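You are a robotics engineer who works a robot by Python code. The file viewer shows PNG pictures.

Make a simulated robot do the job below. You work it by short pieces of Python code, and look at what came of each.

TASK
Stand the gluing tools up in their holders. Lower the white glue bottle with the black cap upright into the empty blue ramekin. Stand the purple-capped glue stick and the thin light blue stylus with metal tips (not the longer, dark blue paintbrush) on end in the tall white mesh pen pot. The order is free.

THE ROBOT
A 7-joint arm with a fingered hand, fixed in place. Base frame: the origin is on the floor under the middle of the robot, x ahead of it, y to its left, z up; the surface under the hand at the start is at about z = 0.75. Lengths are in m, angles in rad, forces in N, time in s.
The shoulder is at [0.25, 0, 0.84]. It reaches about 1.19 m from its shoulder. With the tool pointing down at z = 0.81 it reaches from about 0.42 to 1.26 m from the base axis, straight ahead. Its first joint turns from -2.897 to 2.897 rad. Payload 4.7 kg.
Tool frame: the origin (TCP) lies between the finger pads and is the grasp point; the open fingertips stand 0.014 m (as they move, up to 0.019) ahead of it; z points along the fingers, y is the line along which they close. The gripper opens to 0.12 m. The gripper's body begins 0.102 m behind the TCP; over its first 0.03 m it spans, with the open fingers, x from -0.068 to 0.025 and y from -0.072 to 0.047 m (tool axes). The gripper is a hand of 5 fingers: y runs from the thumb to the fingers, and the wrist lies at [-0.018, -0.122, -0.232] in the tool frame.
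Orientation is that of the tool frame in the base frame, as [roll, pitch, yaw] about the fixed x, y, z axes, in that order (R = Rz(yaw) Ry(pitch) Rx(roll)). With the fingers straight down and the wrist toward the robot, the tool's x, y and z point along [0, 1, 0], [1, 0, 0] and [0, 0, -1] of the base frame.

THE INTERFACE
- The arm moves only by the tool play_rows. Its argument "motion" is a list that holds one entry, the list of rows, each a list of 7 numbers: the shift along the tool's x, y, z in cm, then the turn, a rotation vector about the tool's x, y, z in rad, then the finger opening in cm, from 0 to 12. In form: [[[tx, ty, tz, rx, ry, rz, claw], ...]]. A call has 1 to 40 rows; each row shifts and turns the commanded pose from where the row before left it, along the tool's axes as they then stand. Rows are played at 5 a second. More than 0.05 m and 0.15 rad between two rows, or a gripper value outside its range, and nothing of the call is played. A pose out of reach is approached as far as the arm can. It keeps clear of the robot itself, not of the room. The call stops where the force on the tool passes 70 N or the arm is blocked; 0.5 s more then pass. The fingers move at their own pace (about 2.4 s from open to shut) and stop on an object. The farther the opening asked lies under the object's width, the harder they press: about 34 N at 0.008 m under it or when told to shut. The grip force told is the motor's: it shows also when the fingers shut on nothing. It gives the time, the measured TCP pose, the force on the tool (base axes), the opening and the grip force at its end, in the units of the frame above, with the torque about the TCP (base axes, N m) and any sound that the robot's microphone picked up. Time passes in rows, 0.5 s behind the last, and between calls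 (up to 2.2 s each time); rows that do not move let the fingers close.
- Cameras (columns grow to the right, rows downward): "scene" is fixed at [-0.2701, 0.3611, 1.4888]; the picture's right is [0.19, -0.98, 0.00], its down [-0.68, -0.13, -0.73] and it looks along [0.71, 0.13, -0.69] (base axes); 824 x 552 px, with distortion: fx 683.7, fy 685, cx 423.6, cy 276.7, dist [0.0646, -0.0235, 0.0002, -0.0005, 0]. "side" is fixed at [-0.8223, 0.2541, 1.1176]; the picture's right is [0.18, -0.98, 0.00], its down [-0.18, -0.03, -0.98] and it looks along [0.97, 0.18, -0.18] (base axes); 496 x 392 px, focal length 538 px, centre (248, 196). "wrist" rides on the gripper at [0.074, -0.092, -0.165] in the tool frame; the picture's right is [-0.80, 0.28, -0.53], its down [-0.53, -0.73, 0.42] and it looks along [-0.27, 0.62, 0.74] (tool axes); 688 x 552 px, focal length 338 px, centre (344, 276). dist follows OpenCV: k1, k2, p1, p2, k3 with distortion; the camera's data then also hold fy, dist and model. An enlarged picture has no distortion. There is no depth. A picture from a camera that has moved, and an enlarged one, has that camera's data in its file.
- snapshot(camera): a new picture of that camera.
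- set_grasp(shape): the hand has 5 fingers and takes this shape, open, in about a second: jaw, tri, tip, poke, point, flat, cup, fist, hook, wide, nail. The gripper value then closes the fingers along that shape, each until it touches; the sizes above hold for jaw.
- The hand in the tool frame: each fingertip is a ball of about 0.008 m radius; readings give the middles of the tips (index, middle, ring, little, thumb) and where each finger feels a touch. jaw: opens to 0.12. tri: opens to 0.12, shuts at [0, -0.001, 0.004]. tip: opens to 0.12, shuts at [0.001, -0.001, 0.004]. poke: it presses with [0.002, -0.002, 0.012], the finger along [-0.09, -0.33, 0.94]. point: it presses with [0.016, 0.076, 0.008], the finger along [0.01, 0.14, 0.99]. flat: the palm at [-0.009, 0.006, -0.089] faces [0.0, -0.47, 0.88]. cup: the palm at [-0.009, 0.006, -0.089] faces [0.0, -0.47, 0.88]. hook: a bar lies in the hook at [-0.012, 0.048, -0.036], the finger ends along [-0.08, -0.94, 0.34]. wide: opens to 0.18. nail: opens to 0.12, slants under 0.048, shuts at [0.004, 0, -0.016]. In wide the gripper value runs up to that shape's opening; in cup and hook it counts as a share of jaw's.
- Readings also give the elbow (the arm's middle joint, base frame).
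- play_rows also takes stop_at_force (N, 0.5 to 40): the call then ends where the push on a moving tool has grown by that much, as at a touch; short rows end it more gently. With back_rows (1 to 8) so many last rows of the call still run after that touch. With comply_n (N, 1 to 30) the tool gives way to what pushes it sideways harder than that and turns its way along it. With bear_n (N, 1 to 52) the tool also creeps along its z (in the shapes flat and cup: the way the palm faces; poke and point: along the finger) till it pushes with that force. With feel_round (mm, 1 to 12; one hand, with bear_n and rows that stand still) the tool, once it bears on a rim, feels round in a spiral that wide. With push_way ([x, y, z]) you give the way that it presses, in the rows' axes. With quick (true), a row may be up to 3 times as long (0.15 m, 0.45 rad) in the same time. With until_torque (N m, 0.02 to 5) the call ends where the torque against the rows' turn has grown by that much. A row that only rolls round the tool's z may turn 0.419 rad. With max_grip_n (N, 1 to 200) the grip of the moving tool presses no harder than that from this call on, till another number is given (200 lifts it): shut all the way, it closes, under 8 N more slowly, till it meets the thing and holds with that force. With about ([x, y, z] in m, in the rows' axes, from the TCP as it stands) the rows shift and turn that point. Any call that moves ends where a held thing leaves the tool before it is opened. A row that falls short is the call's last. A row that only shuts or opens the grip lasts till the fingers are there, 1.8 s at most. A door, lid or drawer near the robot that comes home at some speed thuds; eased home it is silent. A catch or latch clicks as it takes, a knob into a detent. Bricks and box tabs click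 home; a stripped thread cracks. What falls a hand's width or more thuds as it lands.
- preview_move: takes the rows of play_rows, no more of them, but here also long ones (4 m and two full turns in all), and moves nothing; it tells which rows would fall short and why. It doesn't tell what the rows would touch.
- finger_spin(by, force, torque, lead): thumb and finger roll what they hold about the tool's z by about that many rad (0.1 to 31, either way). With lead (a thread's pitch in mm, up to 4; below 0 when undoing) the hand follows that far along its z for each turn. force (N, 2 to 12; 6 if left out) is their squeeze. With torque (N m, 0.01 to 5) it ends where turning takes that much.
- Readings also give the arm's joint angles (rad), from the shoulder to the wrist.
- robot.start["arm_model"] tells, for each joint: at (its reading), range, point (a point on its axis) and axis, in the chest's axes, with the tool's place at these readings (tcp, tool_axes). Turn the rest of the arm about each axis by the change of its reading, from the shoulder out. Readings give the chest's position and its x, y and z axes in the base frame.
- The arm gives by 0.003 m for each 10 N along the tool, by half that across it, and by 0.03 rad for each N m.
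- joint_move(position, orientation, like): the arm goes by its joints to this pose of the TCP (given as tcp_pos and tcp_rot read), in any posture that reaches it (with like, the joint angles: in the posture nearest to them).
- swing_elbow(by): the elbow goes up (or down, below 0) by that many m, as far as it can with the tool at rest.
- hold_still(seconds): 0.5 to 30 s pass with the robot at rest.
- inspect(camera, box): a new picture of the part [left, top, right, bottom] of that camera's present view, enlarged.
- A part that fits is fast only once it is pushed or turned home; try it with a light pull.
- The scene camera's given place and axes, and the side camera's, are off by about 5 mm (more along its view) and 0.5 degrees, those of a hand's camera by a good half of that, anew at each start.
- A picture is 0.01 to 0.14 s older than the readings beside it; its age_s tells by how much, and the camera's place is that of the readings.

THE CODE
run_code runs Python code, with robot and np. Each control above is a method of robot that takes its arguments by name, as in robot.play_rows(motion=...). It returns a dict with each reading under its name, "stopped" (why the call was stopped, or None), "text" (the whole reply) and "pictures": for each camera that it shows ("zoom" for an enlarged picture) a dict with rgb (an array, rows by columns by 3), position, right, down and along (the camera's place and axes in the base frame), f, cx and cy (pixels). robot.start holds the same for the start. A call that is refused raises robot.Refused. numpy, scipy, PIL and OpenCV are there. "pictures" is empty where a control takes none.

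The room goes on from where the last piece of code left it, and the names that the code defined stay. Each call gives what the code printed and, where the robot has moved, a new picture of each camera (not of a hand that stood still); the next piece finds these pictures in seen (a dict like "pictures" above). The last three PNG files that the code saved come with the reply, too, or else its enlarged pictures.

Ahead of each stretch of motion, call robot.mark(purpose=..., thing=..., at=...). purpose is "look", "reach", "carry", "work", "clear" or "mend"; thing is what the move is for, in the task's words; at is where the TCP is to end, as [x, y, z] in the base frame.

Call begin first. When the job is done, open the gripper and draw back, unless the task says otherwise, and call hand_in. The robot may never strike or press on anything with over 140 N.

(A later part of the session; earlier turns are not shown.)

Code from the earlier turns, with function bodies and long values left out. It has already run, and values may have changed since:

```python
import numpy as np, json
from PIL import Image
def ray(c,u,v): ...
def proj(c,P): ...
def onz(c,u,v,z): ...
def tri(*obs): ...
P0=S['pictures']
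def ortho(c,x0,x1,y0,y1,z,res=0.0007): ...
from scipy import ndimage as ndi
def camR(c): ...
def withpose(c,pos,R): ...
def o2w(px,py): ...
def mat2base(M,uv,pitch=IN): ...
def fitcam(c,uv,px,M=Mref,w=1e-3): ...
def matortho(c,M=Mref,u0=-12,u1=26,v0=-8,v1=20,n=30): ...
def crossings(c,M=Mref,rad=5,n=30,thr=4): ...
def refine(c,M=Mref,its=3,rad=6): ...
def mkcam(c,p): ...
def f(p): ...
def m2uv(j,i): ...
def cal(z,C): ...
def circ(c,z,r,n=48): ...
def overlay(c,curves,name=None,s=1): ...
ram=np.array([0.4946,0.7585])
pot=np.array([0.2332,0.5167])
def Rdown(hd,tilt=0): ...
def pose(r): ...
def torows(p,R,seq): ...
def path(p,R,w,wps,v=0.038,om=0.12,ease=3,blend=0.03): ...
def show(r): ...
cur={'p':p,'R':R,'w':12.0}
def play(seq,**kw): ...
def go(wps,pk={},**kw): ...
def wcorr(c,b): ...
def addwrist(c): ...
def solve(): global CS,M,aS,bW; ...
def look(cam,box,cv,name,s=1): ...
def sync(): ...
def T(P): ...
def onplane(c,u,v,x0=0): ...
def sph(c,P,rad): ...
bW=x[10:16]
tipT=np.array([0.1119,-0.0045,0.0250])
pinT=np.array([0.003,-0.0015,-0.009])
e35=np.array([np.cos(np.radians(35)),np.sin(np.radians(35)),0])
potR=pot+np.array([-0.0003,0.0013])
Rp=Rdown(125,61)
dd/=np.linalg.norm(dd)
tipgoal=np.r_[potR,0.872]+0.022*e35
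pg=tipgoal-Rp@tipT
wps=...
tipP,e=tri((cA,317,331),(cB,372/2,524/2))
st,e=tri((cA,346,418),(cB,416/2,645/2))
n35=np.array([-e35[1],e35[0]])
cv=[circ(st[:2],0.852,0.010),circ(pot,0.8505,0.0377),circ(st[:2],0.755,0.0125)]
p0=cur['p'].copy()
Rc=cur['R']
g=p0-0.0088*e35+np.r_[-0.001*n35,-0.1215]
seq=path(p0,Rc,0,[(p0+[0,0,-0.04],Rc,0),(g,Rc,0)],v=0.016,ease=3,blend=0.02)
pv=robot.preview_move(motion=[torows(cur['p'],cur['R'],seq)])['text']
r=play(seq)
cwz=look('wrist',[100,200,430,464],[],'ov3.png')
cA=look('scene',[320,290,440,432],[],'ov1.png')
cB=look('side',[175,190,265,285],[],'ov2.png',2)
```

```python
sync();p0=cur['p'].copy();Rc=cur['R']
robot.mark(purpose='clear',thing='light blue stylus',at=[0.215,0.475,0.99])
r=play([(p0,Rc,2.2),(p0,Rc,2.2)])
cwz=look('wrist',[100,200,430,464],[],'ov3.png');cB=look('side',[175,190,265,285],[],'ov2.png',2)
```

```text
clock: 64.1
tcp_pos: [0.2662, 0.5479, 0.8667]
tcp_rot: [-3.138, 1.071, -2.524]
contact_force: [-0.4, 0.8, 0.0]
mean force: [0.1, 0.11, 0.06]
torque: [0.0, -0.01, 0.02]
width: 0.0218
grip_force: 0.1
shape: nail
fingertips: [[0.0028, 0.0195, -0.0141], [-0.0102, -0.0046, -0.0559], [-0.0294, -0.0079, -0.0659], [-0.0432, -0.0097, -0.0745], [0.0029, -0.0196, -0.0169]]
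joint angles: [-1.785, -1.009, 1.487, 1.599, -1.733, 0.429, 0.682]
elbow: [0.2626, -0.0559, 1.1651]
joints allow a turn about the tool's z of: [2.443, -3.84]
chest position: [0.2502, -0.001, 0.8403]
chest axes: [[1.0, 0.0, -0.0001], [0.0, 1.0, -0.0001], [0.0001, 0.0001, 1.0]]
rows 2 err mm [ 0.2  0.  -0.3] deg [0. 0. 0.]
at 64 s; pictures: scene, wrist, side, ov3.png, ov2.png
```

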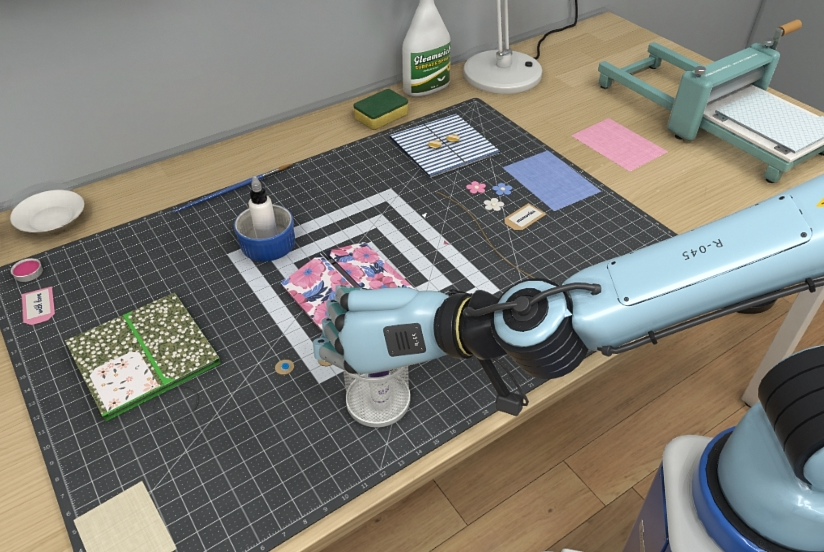

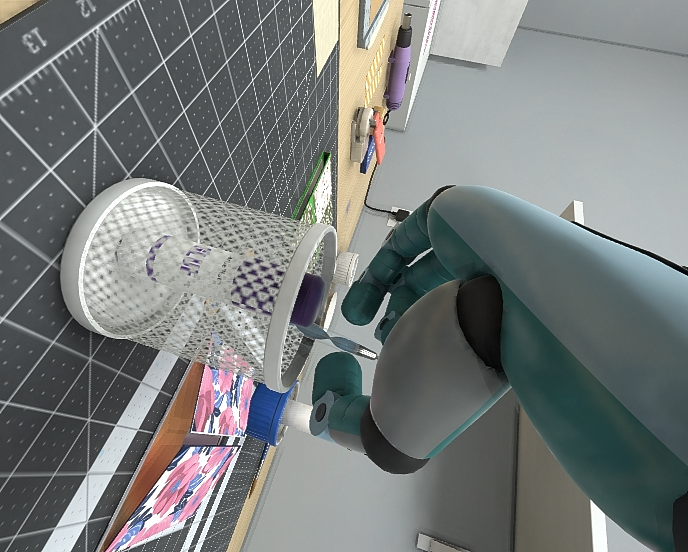

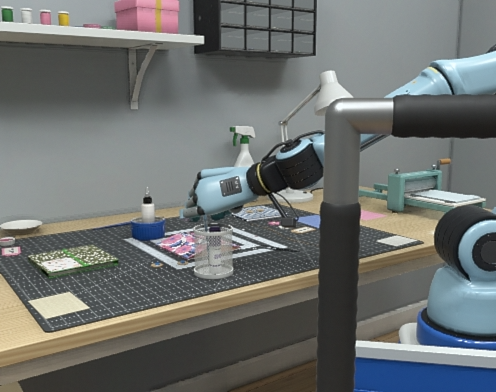

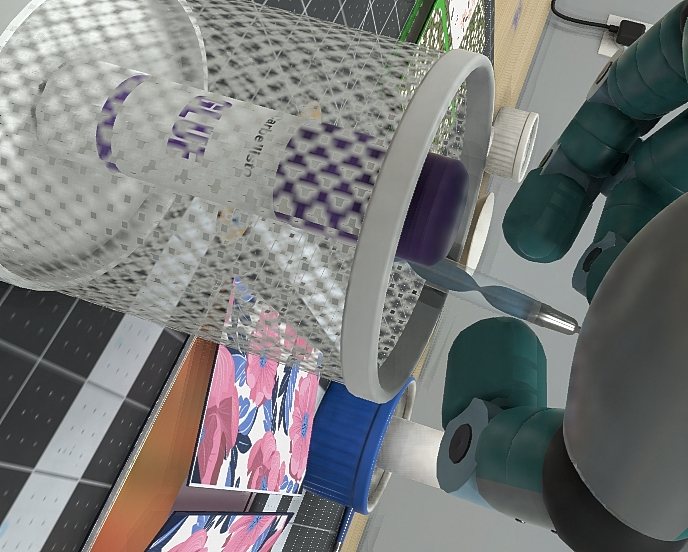

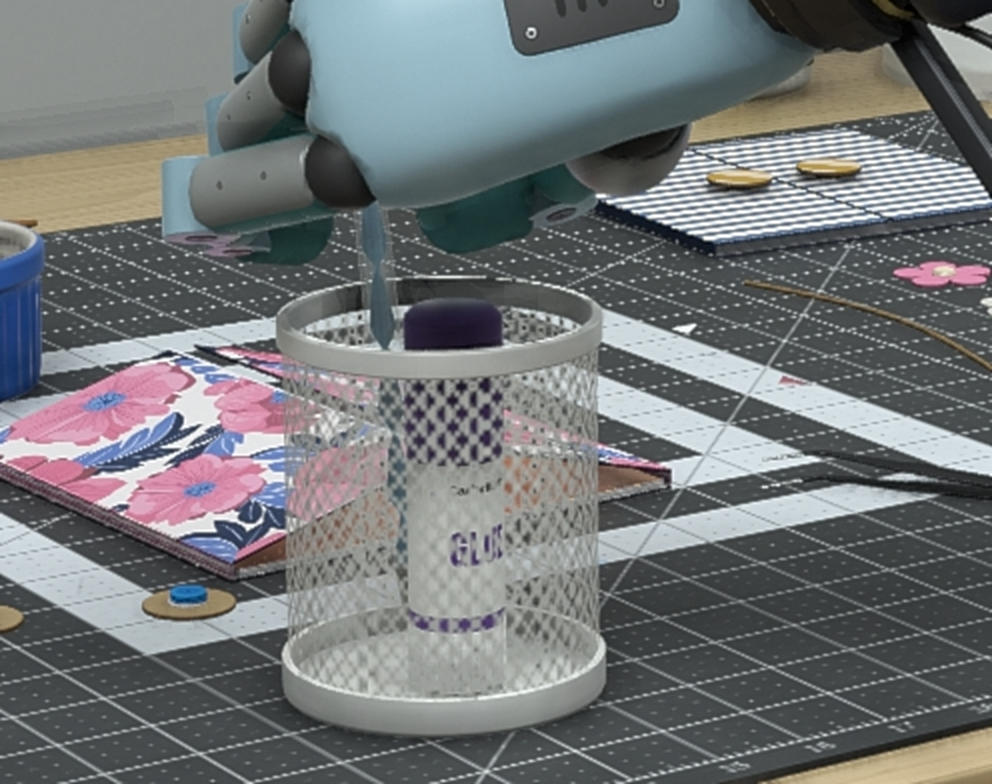

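```python
sync();p0=cur['p'].copy();Rc=cur['R']
g=p0-0.06*e35+[0,0,0.15]
robot.mark(purpose='clear',thing='light blue stylus',at=[float(v) for v in g])
seq=path(p0,Rc,2.2,[(p0-0.03*e35+[0,0,0.035],Rc,2.2),(p0-0.04*e35+[0,0,0.065],Rc,4),(g,Rc,10)],v=0.022,ease=3,blend=0.012)
seq+=[(g,Rc,12.0)]
pv=robot.preview_move(motion=[torows(cur['p'],cur['R'],seq)])['text'];print(pv)
assert 'every row is in reach' in pv
r=play(seq)
cA=look('scene',[320,290,440,432],[],'ov1.png');cB=look('side',[110,175,265,290],[],'ov2.png',2);cC=look('scene',[200,160,330,290],[],'ov3.png')
```

```text
every row is in reach
fingertips at the last pose, as now bent (base frame): [[0.195, 0.522, 1.021], [0.184, 0.484, 1.053], [0.186, 0.482, 1.075], [0.187, 0.48, 1.091], [0.216, 0.488, 1.023]]
clock: 71.4
tcp_pos: [0.2187, 0.5136, 1.0165]
tcp_rot: [-3.138, 1.07, -2.528]
contact_force: [-0.8, 0.1, 0.5]
torque: [-0.01, -0.01, 0.01]
width: 0.1087
grip_force: 0.1
shape: nail
fingertips: [[-0.0002, 0.0667, 0.0031], [-0.0102, -0.0046, -0.0559], [-0.0294, -0.0079, -0.0659], [-0.0426, -0.0096, -0.0734], [0.0007, -0.0691, 0.0025]]
joint angles: [-1.953, -0.846, 1.018, 1.707, -1.319, 0.602, 0.29]
elbow: [0.2867, -0.0912, 1.231]
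joints allow a turn about the tool's z of: [2.793, -3.491]
chest position: [0.2502, -0.0011, 0.8403]
chest axes: [[1.0, 0.0, -0.0001], [0.0, 1.0, 0.0], [0.0001, 0.0, 1.0]]
rows 12 err mm [ 1.6491  0.1146 -0.2   ] deg [-0.0331  0.0468 -0.2292]
at 73 s; pictures: scene, wrist, side, ov1.png, ov2.png, ov3.png
```

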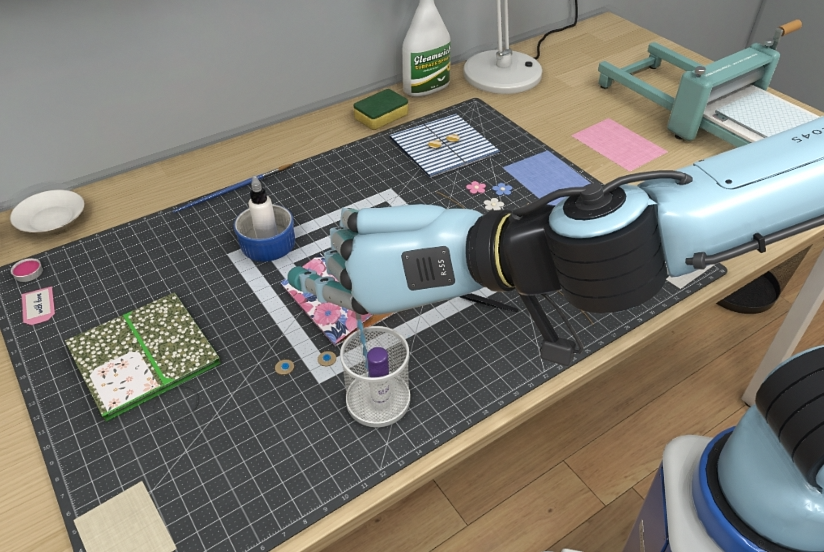

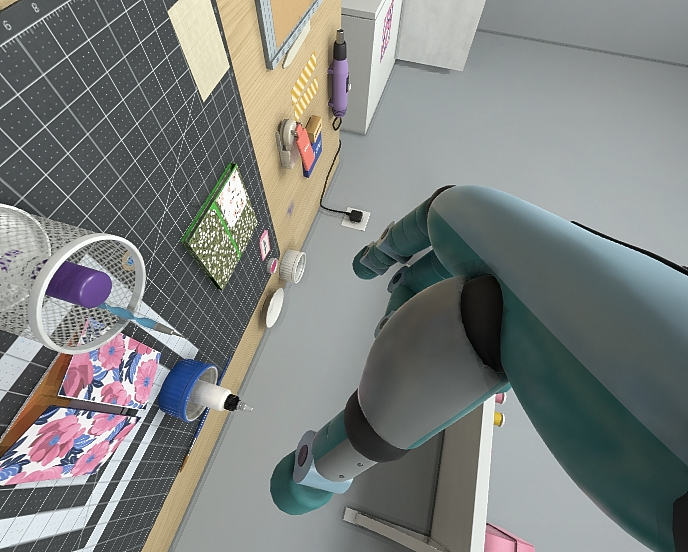

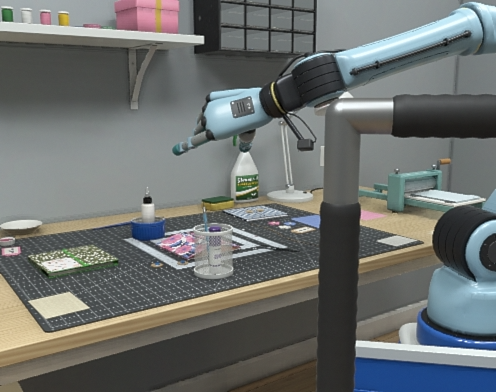

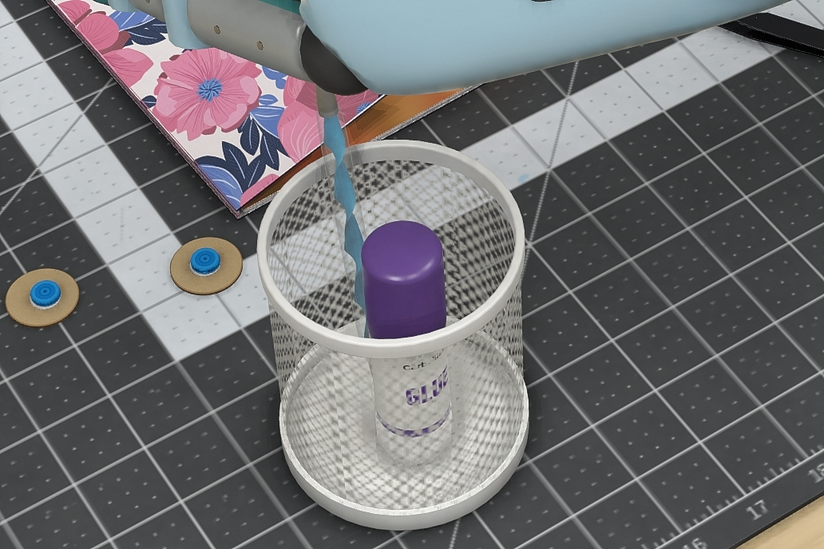

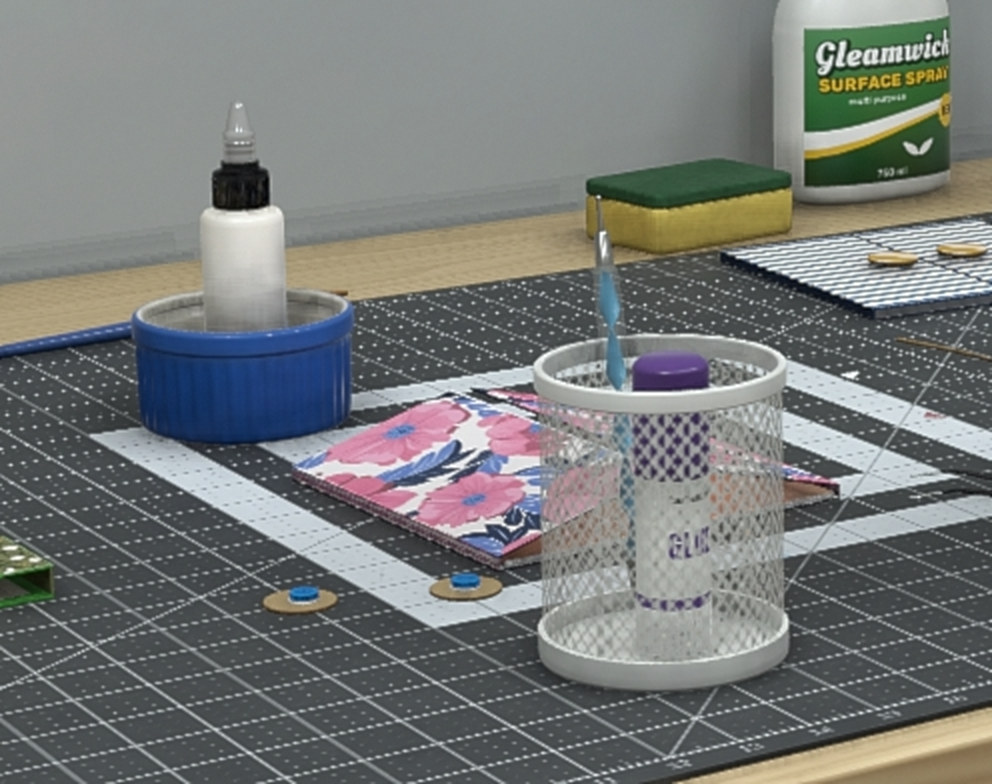

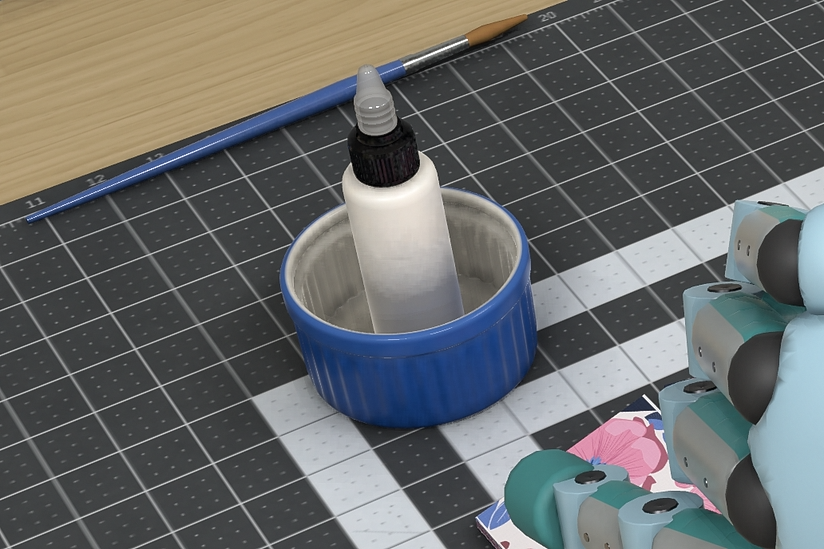

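```python
cwz=look('wrist',[20,230,220,380],[],'ov3.png')
print('stylus top',tri((wcorr(seen['wrist'],bW),181,336),(cB,599/2,197/2)))
print('bottle tip',tri((cC,367,69),(cB,237/2,104/2)),ram)
a=P0['scene']['rgb'].astype(float);b=robot.snapshot(camera='scene')['pictures']['scene']['rgb'].astype(float)
d=ndi.gaussian_filter(np.abs(a-b).mean(2),1.2)
Image.fromarray(np.clip(d*4,0,255).astype(np.uint8)).save('diff.png')
```

```text
stylus top (array([0.2637, 0.5446, 0.8971]), [0.0005, 0.0005])
bottle tip (array([0.4962, 0.7589, 0.8839]), [0.0004, 0.0004]) [0.4946 0.7585]
at 75 s; pictures: ov3.png, diff.png
```

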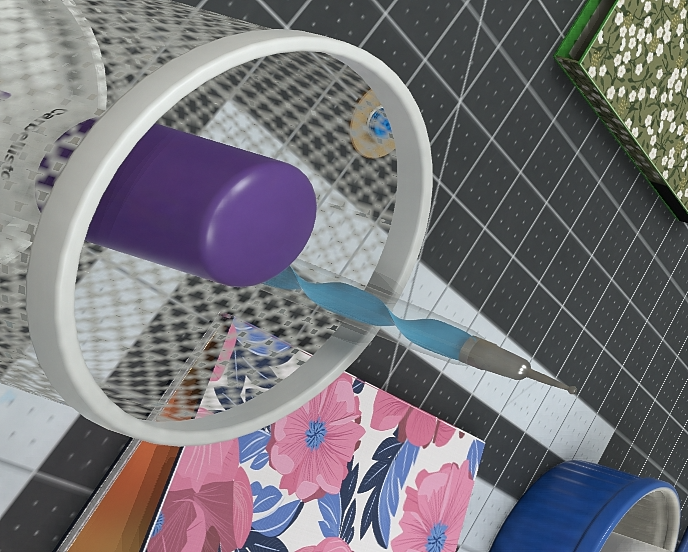

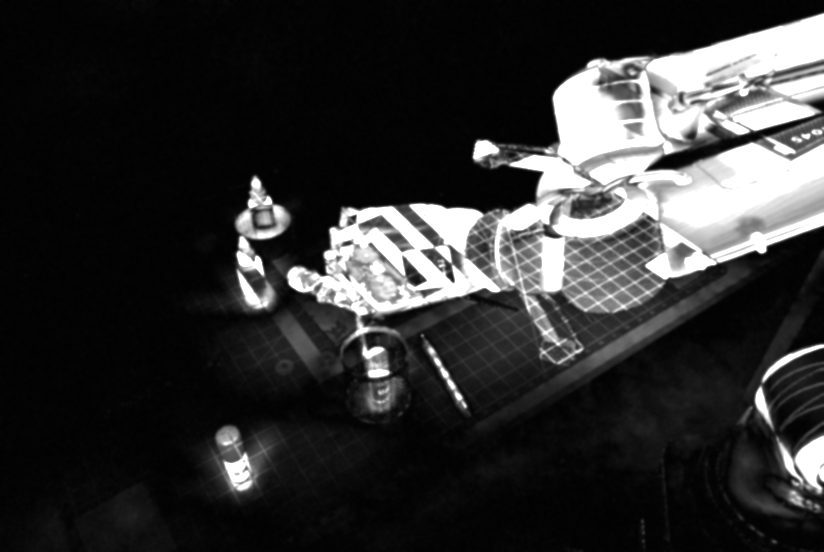

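Request:
hand_in()

```text
Handed in.
```

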